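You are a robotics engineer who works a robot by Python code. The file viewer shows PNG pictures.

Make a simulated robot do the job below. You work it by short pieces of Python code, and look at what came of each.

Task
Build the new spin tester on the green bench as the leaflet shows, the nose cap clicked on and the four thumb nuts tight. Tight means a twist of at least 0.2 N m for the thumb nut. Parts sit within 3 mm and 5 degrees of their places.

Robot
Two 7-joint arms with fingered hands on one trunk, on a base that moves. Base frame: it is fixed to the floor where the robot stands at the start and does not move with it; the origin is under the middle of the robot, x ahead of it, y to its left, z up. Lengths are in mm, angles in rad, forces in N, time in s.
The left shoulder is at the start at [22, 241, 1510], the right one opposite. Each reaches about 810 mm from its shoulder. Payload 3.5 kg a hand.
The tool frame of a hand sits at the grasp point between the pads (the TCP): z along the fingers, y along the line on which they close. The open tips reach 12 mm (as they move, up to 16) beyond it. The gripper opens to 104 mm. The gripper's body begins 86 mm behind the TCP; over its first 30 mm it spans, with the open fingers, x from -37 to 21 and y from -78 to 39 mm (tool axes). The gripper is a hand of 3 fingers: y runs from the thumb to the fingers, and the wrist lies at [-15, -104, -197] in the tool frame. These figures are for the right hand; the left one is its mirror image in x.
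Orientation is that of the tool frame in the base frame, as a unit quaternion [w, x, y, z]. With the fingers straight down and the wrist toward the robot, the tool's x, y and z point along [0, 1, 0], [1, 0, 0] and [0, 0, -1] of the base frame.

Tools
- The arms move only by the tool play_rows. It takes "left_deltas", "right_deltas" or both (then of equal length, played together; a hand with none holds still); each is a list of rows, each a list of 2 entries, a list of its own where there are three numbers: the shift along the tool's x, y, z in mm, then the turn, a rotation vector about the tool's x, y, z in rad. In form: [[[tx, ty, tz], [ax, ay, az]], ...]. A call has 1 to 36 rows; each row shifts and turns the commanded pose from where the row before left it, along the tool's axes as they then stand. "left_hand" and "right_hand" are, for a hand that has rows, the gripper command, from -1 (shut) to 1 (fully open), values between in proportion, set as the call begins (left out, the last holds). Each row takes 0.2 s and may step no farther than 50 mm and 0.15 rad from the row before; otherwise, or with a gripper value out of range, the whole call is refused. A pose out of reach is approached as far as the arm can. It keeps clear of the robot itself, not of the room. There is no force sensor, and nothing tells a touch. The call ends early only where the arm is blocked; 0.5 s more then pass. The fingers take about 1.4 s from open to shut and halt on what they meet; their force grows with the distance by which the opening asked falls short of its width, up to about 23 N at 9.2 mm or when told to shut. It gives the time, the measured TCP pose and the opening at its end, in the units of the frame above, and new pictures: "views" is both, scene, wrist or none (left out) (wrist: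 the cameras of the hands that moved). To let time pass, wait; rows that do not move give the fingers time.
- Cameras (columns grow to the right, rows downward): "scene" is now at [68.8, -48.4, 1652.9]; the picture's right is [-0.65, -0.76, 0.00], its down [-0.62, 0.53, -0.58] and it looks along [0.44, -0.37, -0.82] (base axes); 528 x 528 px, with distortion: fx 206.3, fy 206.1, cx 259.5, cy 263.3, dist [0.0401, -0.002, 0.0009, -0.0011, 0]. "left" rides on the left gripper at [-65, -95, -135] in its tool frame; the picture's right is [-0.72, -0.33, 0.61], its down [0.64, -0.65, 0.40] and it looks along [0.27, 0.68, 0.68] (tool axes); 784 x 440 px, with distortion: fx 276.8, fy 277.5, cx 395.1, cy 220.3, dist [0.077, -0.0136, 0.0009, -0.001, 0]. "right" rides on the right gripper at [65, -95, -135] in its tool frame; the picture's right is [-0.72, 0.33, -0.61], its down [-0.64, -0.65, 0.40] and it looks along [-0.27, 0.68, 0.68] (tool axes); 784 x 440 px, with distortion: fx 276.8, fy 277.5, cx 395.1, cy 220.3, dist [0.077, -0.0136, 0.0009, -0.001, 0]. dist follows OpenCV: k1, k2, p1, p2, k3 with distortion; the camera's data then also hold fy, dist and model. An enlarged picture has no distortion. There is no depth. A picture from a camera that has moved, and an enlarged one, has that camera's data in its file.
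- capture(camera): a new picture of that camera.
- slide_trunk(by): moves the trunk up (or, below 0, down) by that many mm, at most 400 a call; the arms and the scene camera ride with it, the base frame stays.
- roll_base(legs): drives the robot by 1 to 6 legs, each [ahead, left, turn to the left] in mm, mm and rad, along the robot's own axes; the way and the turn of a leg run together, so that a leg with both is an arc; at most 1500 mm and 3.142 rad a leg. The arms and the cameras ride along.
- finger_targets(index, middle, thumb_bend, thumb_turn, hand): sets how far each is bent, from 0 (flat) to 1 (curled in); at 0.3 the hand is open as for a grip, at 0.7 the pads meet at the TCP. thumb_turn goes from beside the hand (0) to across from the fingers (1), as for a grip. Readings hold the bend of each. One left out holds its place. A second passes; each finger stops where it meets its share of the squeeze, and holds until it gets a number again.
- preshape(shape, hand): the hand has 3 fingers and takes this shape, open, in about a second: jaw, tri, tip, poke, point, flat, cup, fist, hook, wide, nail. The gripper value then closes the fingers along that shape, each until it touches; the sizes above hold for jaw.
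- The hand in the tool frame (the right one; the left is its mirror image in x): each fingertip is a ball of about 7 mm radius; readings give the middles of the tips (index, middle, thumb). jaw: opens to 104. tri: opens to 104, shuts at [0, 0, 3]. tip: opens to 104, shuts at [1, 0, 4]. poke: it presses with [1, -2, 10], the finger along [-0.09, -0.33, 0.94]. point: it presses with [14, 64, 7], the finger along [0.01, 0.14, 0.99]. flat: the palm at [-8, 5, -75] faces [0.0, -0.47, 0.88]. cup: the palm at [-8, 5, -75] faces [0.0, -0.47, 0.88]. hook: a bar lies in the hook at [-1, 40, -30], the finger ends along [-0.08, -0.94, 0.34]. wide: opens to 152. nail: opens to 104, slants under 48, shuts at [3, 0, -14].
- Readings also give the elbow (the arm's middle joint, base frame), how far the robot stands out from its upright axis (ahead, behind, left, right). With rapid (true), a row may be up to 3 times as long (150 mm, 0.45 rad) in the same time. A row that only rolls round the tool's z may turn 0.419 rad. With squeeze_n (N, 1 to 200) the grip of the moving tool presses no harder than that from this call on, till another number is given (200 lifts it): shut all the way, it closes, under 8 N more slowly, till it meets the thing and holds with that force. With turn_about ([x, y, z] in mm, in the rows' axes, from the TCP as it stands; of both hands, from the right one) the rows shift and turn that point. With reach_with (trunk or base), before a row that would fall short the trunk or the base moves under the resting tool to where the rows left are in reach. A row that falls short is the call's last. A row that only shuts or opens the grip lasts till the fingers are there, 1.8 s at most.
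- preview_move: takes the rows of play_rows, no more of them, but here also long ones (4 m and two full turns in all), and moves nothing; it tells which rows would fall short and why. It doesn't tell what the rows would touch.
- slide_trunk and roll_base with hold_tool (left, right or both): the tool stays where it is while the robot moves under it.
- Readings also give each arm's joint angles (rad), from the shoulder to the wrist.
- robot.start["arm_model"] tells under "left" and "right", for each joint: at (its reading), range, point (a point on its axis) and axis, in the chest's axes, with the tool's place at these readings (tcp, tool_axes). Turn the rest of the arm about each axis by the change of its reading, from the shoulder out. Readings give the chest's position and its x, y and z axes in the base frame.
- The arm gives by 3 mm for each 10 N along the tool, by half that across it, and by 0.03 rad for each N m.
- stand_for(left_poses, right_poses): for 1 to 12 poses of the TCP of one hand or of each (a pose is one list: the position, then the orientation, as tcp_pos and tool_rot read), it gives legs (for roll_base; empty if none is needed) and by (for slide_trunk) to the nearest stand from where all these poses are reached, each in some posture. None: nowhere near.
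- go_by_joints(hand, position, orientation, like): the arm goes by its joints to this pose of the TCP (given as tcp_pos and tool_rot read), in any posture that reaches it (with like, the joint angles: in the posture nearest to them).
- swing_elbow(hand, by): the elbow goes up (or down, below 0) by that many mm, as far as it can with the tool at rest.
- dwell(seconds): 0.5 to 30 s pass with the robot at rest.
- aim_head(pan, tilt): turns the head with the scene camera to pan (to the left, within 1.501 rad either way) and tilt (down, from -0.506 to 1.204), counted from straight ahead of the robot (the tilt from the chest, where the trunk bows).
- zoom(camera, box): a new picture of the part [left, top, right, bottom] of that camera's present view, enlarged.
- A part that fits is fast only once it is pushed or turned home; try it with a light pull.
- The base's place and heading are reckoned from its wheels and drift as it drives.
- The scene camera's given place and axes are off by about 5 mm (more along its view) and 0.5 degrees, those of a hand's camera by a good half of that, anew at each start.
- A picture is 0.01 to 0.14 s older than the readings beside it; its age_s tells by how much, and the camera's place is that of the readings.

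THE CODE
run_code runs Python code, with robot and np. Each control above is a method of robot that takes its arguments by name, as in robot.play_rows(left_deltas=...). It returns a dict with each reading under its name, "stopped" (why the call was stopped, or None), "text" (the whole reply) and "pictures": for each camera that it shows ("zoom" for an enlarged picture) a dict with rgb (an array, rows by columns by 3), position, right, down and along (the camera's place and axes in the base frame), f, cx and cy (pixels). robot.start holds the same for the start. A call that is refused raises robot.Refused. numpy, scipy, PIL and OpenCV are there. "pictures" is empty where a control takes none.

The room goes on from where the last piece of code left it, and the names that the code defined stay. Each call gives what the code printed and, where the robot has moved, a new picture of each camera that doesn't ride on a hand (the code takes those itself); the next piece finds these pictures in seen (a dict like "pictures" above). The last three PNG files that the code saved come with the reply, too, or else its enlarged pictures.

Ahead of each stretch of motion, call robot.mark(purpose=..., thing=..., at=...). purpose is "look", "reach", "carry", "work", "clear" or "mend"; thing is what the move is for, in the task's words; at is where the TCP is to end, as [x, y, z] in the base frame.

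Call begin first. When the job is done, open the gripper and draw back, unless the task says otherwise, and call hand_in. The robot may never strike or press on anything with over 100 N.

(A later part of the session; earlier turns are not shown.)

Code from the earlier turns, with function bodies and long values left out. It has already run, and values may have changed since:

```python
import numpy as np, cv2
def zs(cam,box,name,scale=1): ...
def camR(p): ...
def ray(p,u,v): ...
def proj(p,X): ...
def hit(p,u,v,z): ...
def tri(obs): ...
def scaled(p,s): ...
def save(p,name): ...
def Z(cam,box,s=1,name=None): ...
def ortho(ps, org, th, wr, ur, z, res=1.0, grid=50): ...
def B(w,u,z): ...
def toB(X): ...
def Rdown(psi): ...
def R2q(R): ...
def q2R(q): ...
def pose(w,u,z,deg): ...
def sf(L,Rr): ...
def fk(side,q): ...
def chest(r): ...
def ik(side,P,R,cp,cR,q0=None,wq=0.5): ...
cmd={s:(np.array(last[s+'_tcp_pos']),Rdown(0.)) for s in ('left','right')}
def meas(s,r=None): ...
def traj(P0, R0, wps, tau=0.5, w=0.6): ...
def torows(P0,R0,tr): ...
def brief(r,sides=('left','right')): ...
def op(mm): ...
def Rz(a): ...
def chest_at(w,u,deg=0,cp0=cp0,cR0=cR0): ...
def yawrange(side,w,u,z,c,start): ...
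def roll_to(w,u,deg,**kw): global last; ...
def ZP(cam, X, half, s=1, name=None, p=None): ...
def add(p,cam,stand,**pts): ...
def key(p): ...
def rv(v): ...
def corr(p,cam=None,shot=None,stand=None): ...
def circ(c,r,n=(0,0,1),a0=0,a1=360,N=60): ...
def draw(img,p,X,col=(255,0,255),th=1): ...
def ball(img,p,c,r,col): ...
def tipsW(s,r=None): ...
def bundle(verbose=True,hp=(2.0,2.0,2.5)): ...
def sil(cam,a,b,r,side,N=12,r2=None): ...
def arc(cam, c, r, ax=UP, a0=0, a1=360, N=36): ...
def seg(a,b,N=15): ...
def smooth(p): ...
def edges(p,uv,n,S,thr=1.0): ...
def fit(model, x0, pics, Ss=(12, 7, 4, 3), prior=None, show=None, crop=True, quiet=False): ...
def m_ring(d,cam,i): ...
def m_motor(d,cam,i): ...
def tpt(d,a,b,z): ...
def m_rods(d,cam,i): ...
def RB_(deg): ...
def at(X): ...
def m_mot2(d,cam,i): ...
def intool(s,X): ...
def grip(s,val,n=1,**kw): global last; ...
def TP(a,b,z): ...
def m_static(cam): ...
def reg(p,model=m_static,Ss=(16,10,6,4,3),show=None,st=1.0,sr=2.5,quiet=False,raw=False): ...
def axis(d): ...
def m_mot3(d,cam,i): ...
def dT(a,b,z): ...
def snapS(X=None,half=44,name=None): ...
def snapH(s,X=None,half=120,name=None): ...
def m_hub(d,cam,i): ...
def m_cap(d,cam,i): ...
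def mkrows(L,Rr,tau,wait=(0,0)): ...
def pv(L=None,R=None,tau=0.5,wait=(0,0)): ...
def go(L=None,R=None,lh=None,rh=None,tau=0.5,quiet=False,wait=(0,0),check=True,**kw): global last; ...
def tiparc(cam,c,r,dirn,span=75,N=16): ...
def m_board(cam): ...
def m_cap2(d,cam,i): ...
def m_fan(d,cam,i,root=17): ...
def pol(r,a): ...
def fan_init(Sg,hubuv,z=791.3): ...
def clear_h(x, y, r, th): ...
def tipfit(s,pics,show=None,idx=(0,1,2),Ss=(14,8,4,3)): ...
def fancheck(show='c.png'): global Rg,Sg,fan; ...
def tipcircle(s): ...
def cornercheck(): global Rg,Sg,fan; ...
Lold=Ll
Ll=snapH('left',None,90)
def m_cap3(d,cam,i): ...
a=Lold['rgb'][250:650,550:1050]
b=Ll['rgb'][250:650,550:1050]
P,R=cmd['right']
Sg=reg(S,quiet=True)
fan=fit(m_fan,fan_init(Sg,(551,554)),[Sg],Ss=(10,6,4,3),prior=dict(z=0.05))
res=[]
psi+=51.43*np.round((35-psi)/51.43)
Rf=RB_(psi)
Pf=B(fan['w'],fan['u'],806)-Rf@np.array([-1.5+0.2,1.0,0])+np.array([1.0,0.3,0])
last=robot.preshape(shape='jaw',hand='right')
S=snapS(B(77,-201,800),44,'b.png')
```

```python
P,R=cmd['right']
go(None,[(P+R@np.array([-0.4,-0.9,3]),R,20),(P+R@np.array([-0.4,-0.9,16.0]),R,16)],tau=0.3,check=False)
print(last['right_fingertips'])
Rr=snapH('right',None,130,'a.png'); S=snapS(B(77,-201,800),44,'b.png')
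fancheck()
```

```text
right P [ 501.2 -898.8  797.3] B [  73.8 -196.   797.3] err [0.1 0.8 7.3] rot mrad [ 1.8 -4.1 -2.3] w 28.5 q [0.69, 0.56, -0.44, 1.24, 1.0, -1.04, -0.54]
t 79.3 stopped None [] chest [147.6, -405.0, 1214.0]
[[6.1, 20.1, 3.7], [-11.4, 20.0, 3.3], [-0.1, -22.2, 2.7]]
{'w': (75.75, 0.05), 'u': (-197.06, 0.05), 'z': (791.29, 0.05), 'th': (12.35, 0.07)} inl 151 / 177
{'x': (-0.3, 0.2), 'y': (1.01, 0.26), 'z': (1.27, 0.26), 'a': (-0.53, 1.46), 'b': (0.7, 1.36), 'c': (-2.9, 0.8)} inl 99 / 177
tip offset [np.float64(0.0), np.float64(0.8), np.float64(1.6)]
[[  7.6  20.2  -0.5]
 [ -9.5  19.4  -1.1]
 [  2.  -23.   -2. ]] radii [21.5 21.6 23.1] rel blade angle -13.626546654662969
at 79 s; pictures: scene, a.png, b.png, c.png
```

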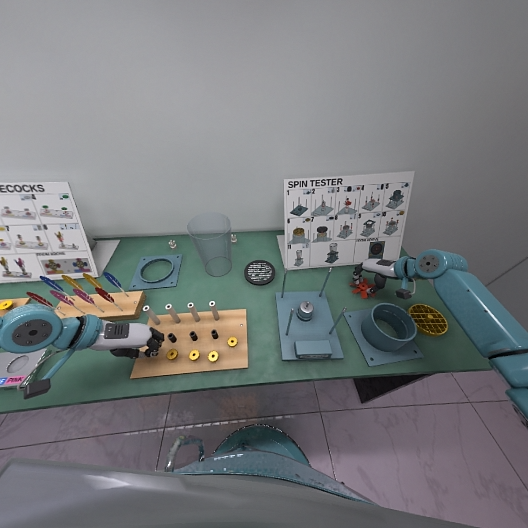

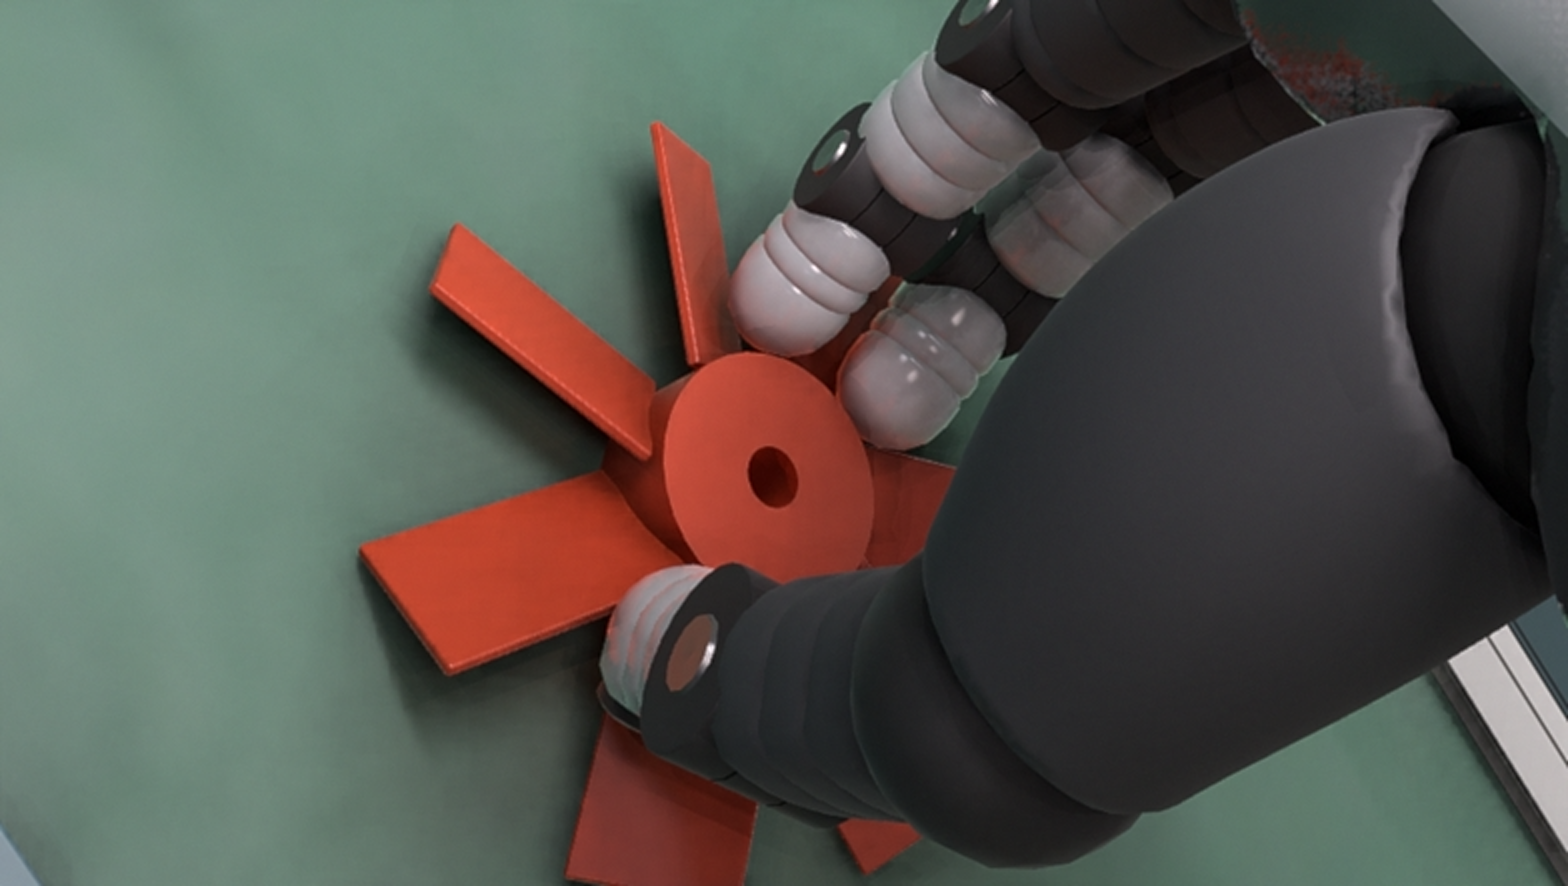

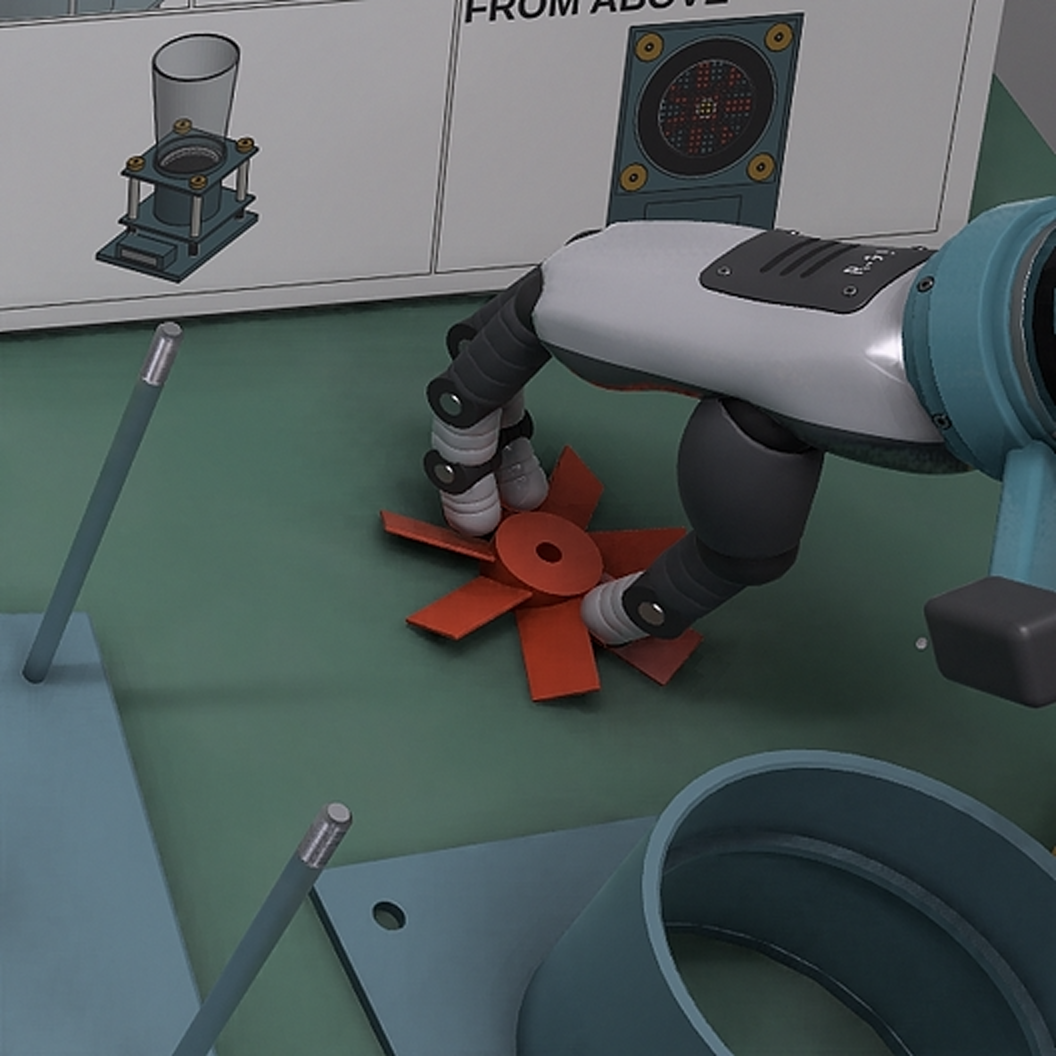

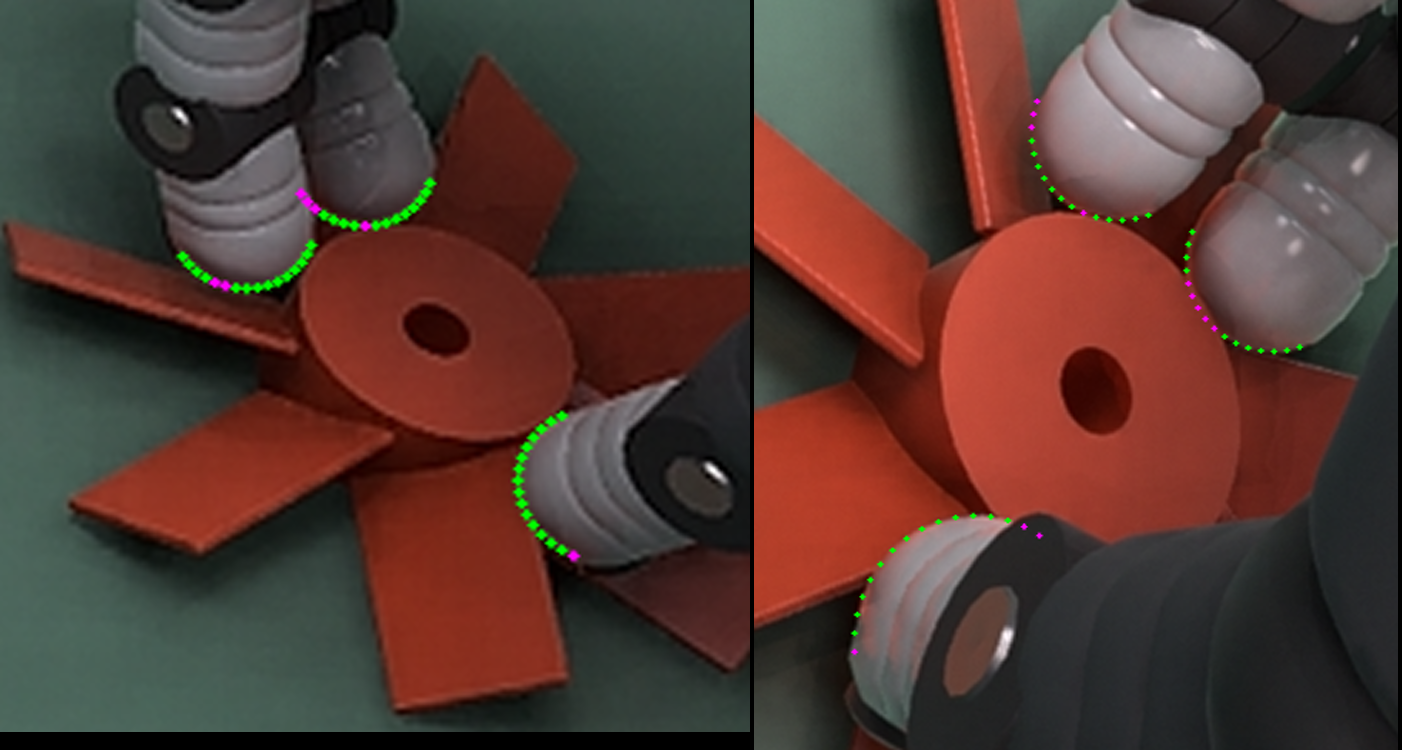

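```python
grip('right',-1,n=6,squeeze_n=5); print(tipcircle('right')); brief(last,['right'])
P,R=cmd['right']
go(None,[(P+[0,0,17],R,20)],tau=0.3,check=False)
print(last['right_fingertips'],tipcircle('right'))
Rr=snapH('right',None,130,'a.png'); S=snapS(B(77,-201,800),44,'b.png')
```

```text
right width 23.3 tips [[6.2, 17.4, 4.2], [-10.7, 17.4, 2.9], [-0.1, -22.2, 2.7]] bend [0.62, 0.63, 0.6, 1.0] t 80.7 None
(array([-2.2, -1.6]), np.float64(20.75484173821888))
right P [ 502.4 -899.4  798.3] B [  75.1 -196.2  798.3] err [1.3 0.2 8.3] rot mrad [ 3.5 -8.2 -2.3] w 23.3 q [0.69, 0.56, -0.44, 1.24, 1.0, -1.04, -0.54]
t 80.7 stopped None [] chest [147.7, -405.0, 1213.9]
right P [ 500.7 -899.7  808.4] B [  73.6 -197.   808.4] err [-0.4 -0.1  1.4] rot mrad [ 3.1 -2.6  0.6] w 4.1 q [0.69, 0.58, -0.44, 1.28, 1.0, -1.07, -0.51]
t 82.4 stopped None [] chest [148.6, -406.5, 1211.9]
[[5.8, 7.2, 3.9], [-11.0, 7.5, 4.0], [0.0, -11.7, 3.3]] (array([-2.7, -0.5]), np.float64(11.511913346334996))
at 82 s; pictures: scene, a.png, b.png
```

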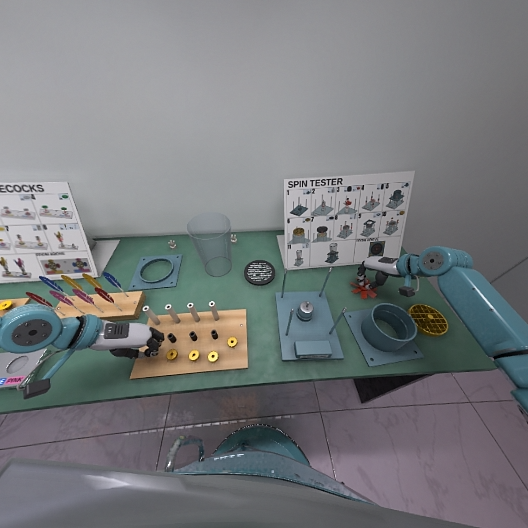

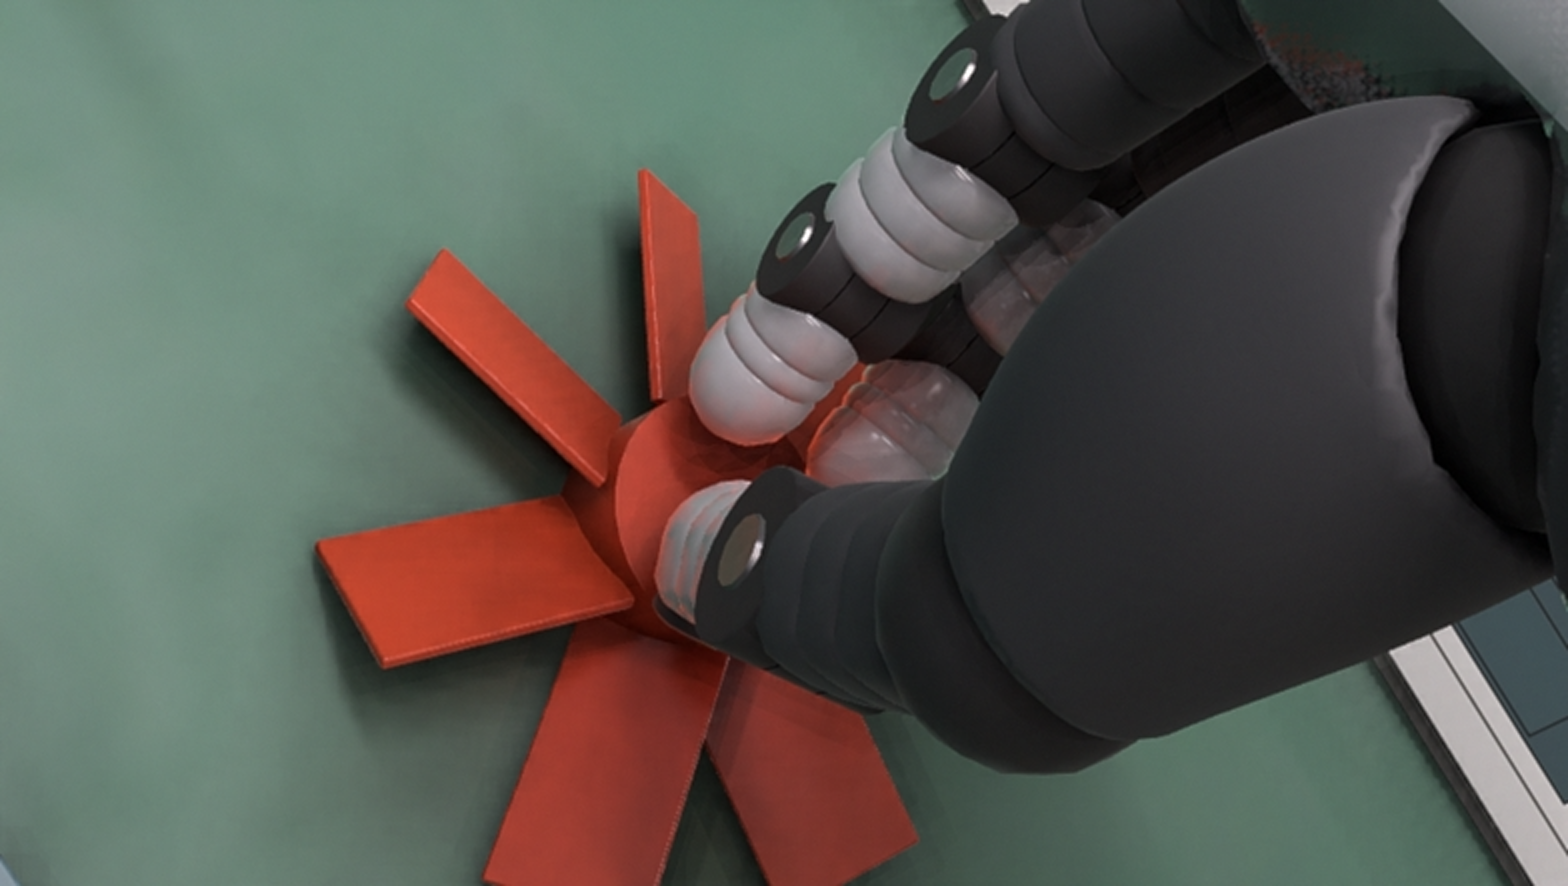

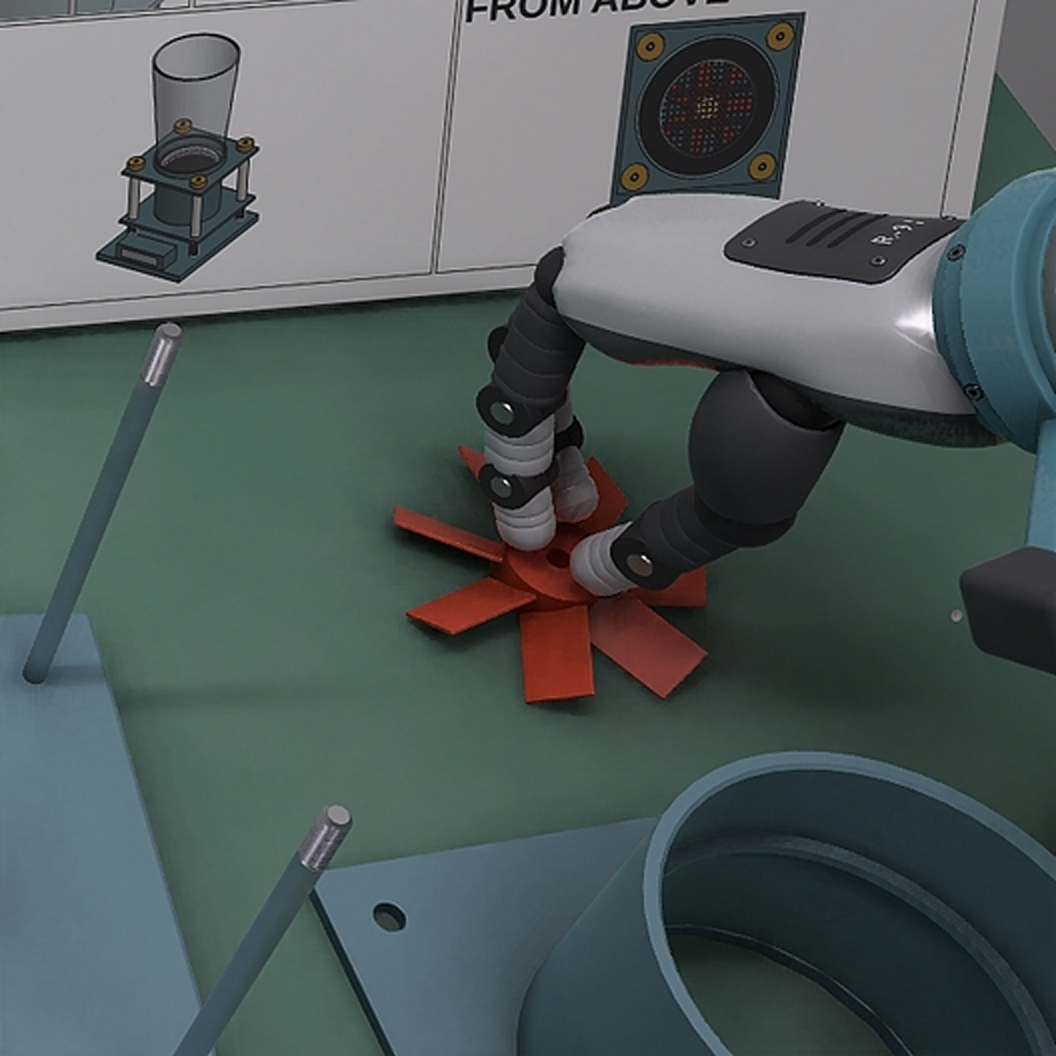

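```python
robot.mark(purpose='mend',thing='fan',at=at(B(74,-199,790)))
last=robot.preshape(shape='nail',hand='right'); print(last['right_fingertips'],last['right_width'])
grip('right',op(38),squeeze_n=20)
Rr=snapH('right',None,150,'a.png'); S=snapS(B(77,-201,810),30,'b.png')
```

```text
[[-0.4, 55.7, 3.2], [-9.1, -6.1, -44.4], [0.2, -56.6, 1.3]] 92.3
right width 39.7 tips [[0.9, 26.2, -14.6], [-9.1, -4.5, -46.9], [1.0, -27.8, -14.6]] bend [0.66, 0.93, 0.43, 1.0] t 85.5 None
at 85 s; pictures: scene, a.png, b.png
```

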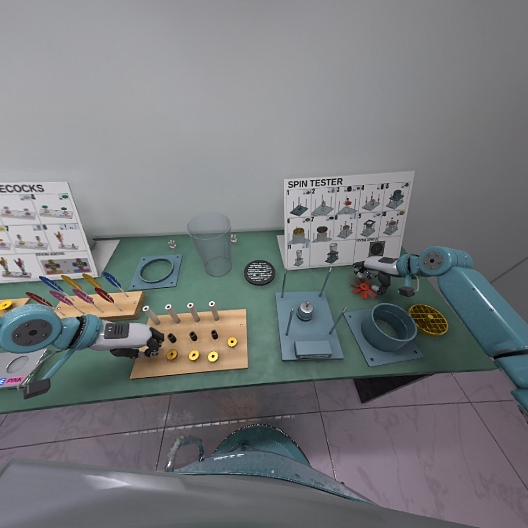

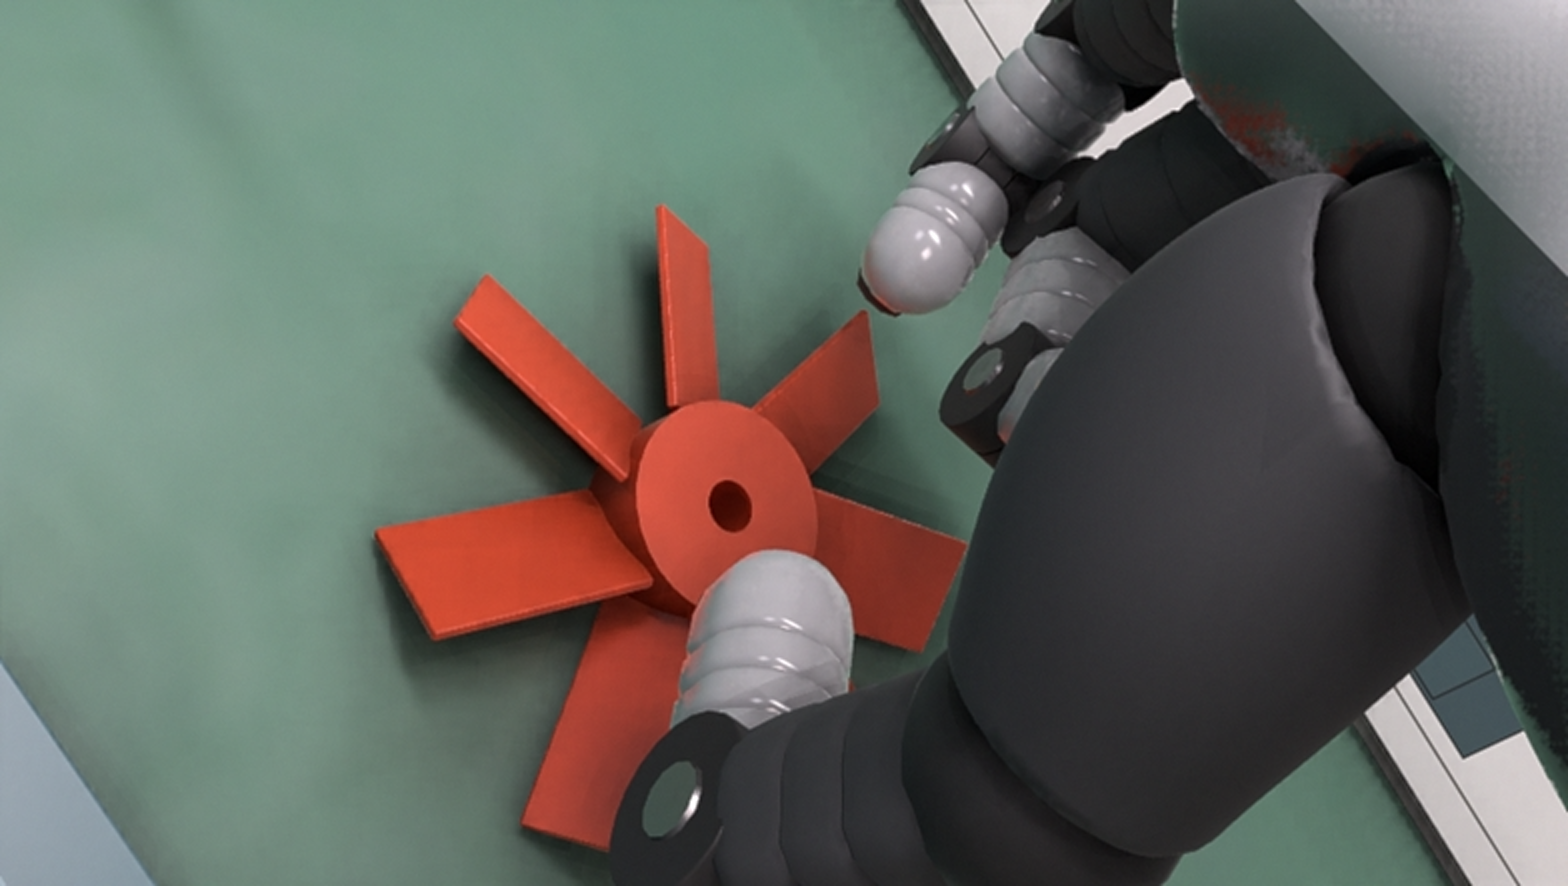

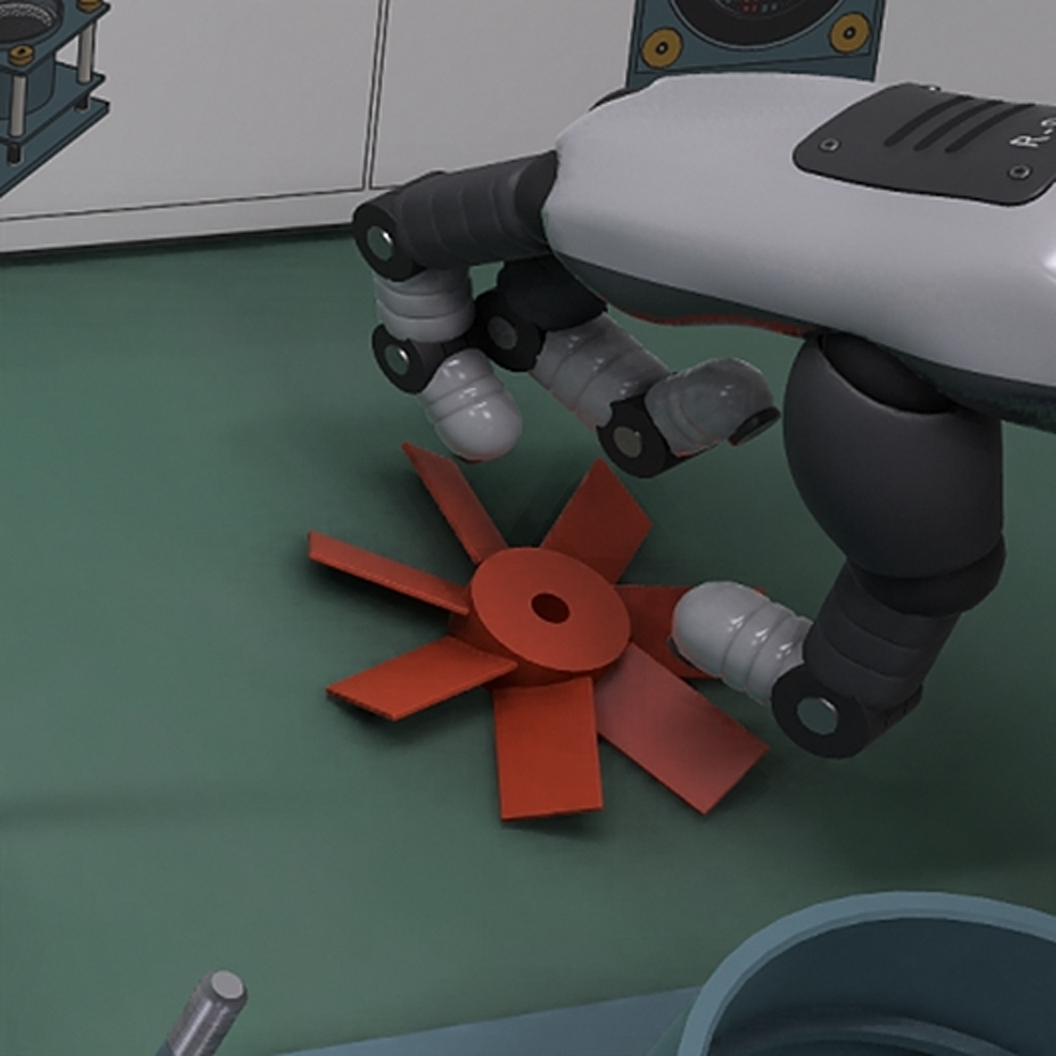

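```python
Sg=reg(S,quiet=True); fan=fit(m_fan,fan_init(Sg,(550,608)),[Sg],Ss=(14,10,6,4,3),prior=dict(z=0.05))
Rg=reg(Rr,lambda cam:m_fan(fan,cam,0),Ss=(20,14,10,6,4,3))
for n,ob in dict(ipin=[(Sg,397,357),(Rg,948,135)],tpin=[(Sg,819,715),(Rg,671,799)],iball=[(Sg,480,419),(Rg,917,262)],tball=[(Sg,718,630),(Rg,778,625)],inail=[(Sg,472,461),(Rg,873,299)]).items():
    X,e=tri(ob); print(n,intool('right',X),e)
Z1=ZP('right',meas('right')[0]+meas('right')[1]@np.array([1,24,-10]),35,2,'a.png')
Z2=ZP('scene',meas('right')[0]+meas('right')[1]@np.array([1,0,-10]),16,2,'b.png')
```

```text
{'w': (74.09, 0.04), 'u': (-198.78, 0.04), 'z': (791.3, 0.05), 'th': (6.62, 0.05)} inl 156 / 177
{'x': (-0.02, 0.21), 'y': (0.17, 0.24), 'z': (-0.97, 0.26), 'a': (1.35, 1.31), 'b': (-0.09, 1.4), 'c': (0.3, 0.69)} inl 132 / 177
ipin [  6.6  43.6 -15.7] [0.2 0.2]
tpin [  8.1 -49.4 -19.6] [0.1 0.1]
iball [  1.1  27.  -11.3] [0.2 0.2]
tball [  1.4 -26.6 -12.3] [0.7 0.7]
inail [ 1.  24.5 -2.5] [0.5 0.5]
at 85 s; pictures: a.png, b.png
```

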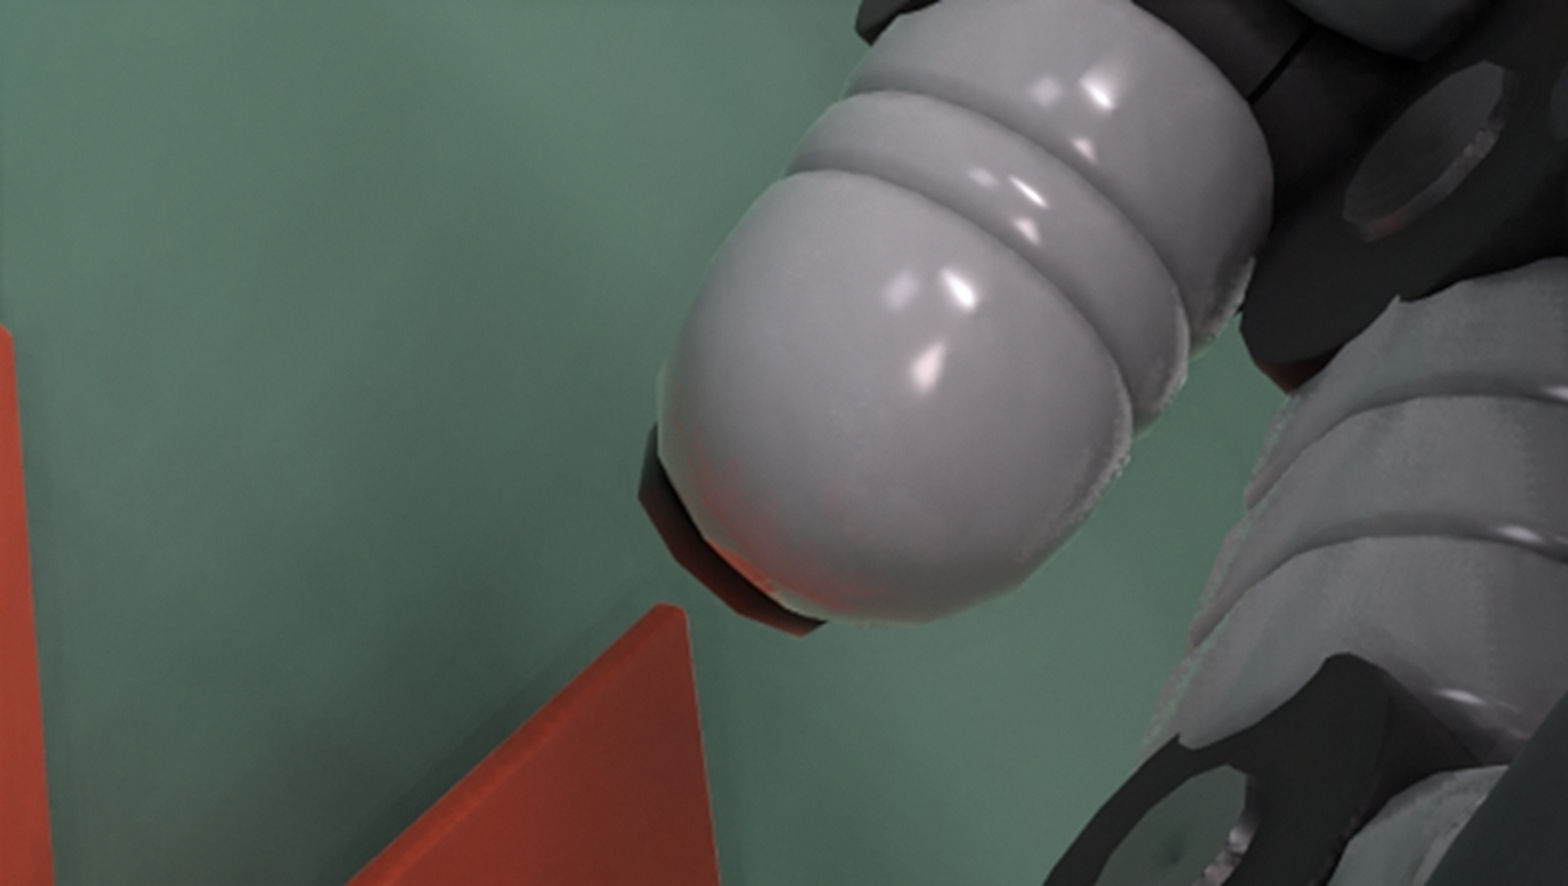

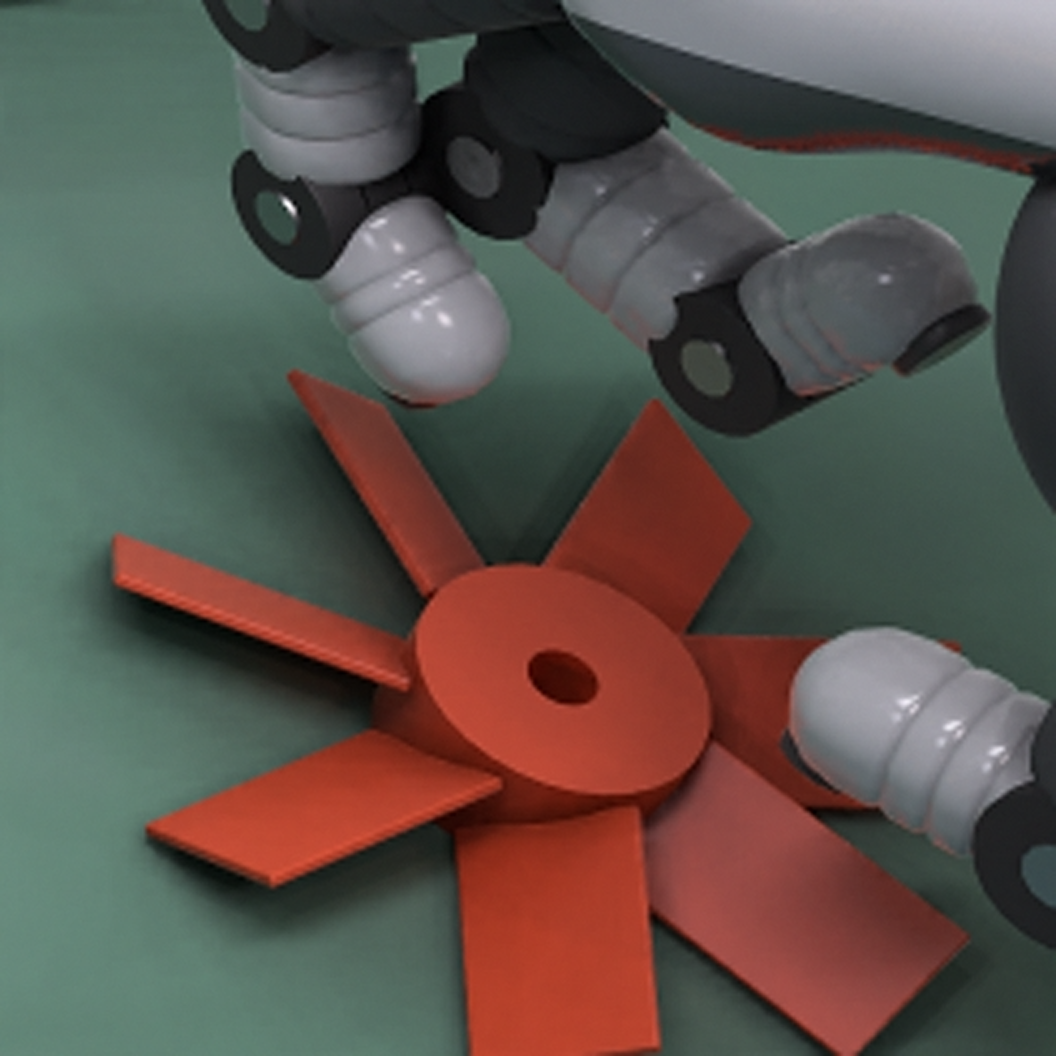

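```python
c=intool('right',B(fan['w'],fan['u'],fan['z'])); print(c)
P,R=cmd['right']; d=np.array([c[0]-1.1,c[1]-0.2,0])
go(None,[(P+R@(d+[0,0,8]),R,25),(P+R@(d+[0,0,22.0]),R,18)],rh=op(26),tau=0.3,check=False)
print(last['right_fingertips'])
Rr=snapH('right',None,130); S=snapS(B(77,-201,800),44)
Sg=reg(S,quiet=True); fan=fit(m_fan,fan,[Sg],Ss=(10,6,4,3),prior=dict(z=0.05))
print(intool('right',B(fan['w'],fan['u'],fan['z'])))
Z1=ZP('right',B(fan['w'],fan['u'],fan['z']),65,2,'a.png')
Z2=ZP('scene',B(fan['w'],fan['u'],fan['z']),16,2,'b.png')
```

```text
[-1.9 -0.4 16.9]
right P [ 499.  -902.4  786.6] B [  72.7 -200.1  786.6] err [-2.1  0.3  1.6] rot mrad [ 3.1 -2.6  0.6] w 26.7 q [0.68, 0.55, -0.44, 1.2, 1.01, -1.02, -0.57]
t 87.5 stopped None [] chest [148.6, -406.5, 1211.9]
[[2.2, 19.4, -14.3], [-9.1, -4.5, -46.9], [1.9, -20.1, -15.0]]
{'w': (73.9, 0.05), 'u': (-198.81, 0.05), 'z': (791.3, 0.05), 'th': (6.48, 0.07)} inl 148 / 177
[ 0.6  1.7 -4.7]
at 87 s; pictures: scene, a.png, b.png
```

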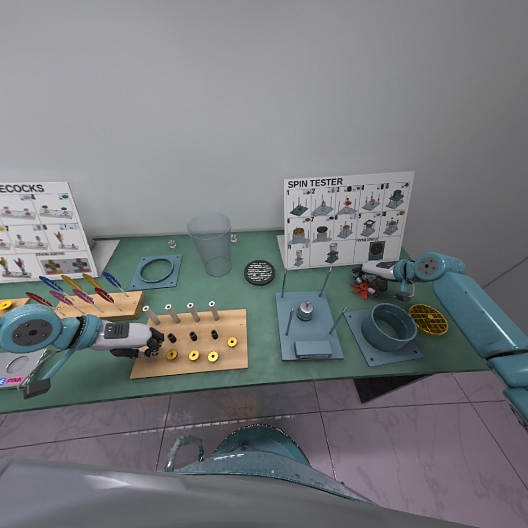

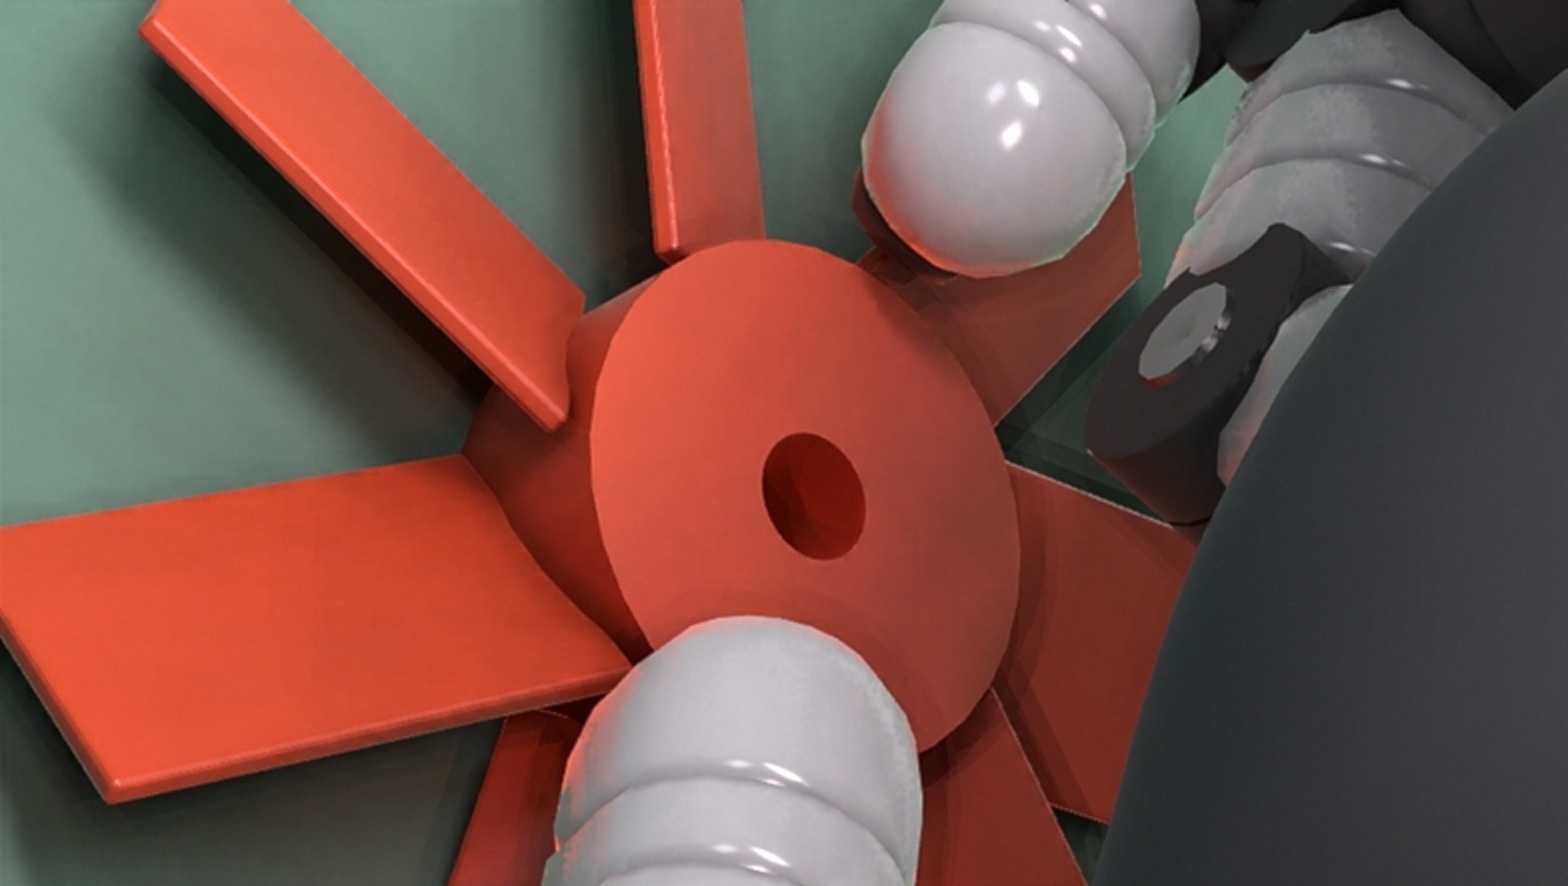

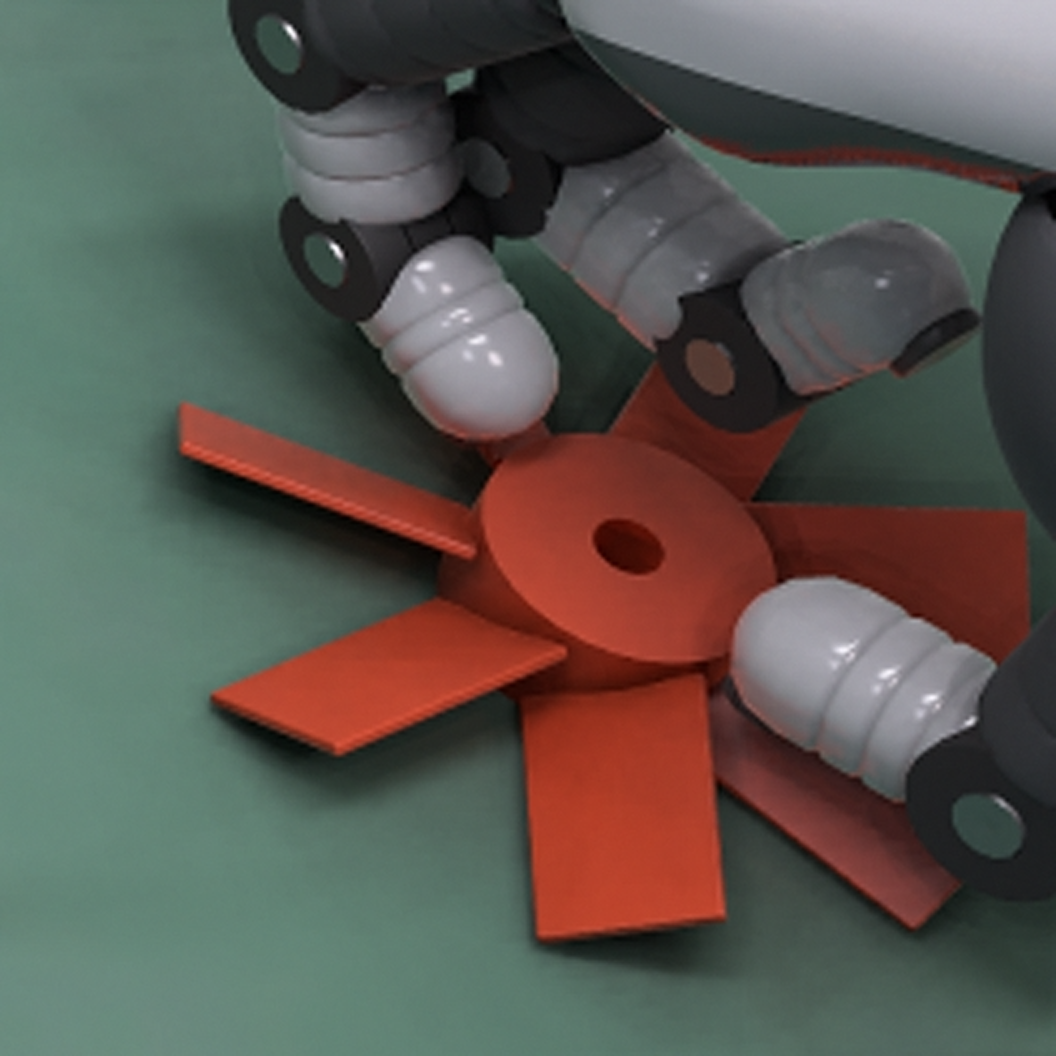

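```python
def same(p,g,raw):
    q=dict(p); 
    for k in ('position','right','down','along'): q[k]=g[k]
    q.pop('_g',None); return q
Rg=reg(Rr,lambda cam:m_fan(fan,cam,0),Ss=(20,14,10,6,4,3),quiet=True)
X,e=tri([(same(Z1,Rg,0),893,243),(same(Z2,Sg,0),478,438)]); print('nail',toB(X),e,(X-B(fan['w'],fan['u'],fan['z']))@meas('right')[1])
grip('right',-1,n=6,squeeze_n=5); brief(last,['right'])
Z1=ZP('right',B(fan['w'],fan['u'],fan['z']),65,2,'a.png')
Z2=ZP('scene',B(fan['w'],fan['u'],fan['z']),16,2,'b.png')
```

```text
nail [  89.1 -190.3  789.9] [0.3 0.3] [ 1.  17.4  1.5]
right width 0.1 tips [[5.4, 2.9, -13.9], [-8.6, -3.0, -56.3], [3.2, -7.8, -15.1]] bend [0.77, 0.99, 0.5, 1.0] t 90.2 None
right P [ 499.1 -902.4  786.8] B [  72.8 -200.   786.8] err [-2.   0.3  1.8] rot mrad [ 3.1 -2.6  0.6] w 0.1 q [0.68, 0.55, -0.44, 1.2, 1.01, -1.02, -0.57]
t 90.2 stopped None [] chest [148.6, -406.5, 1211.9]
at 90 s; pictures: scene, a.png, b.png
```

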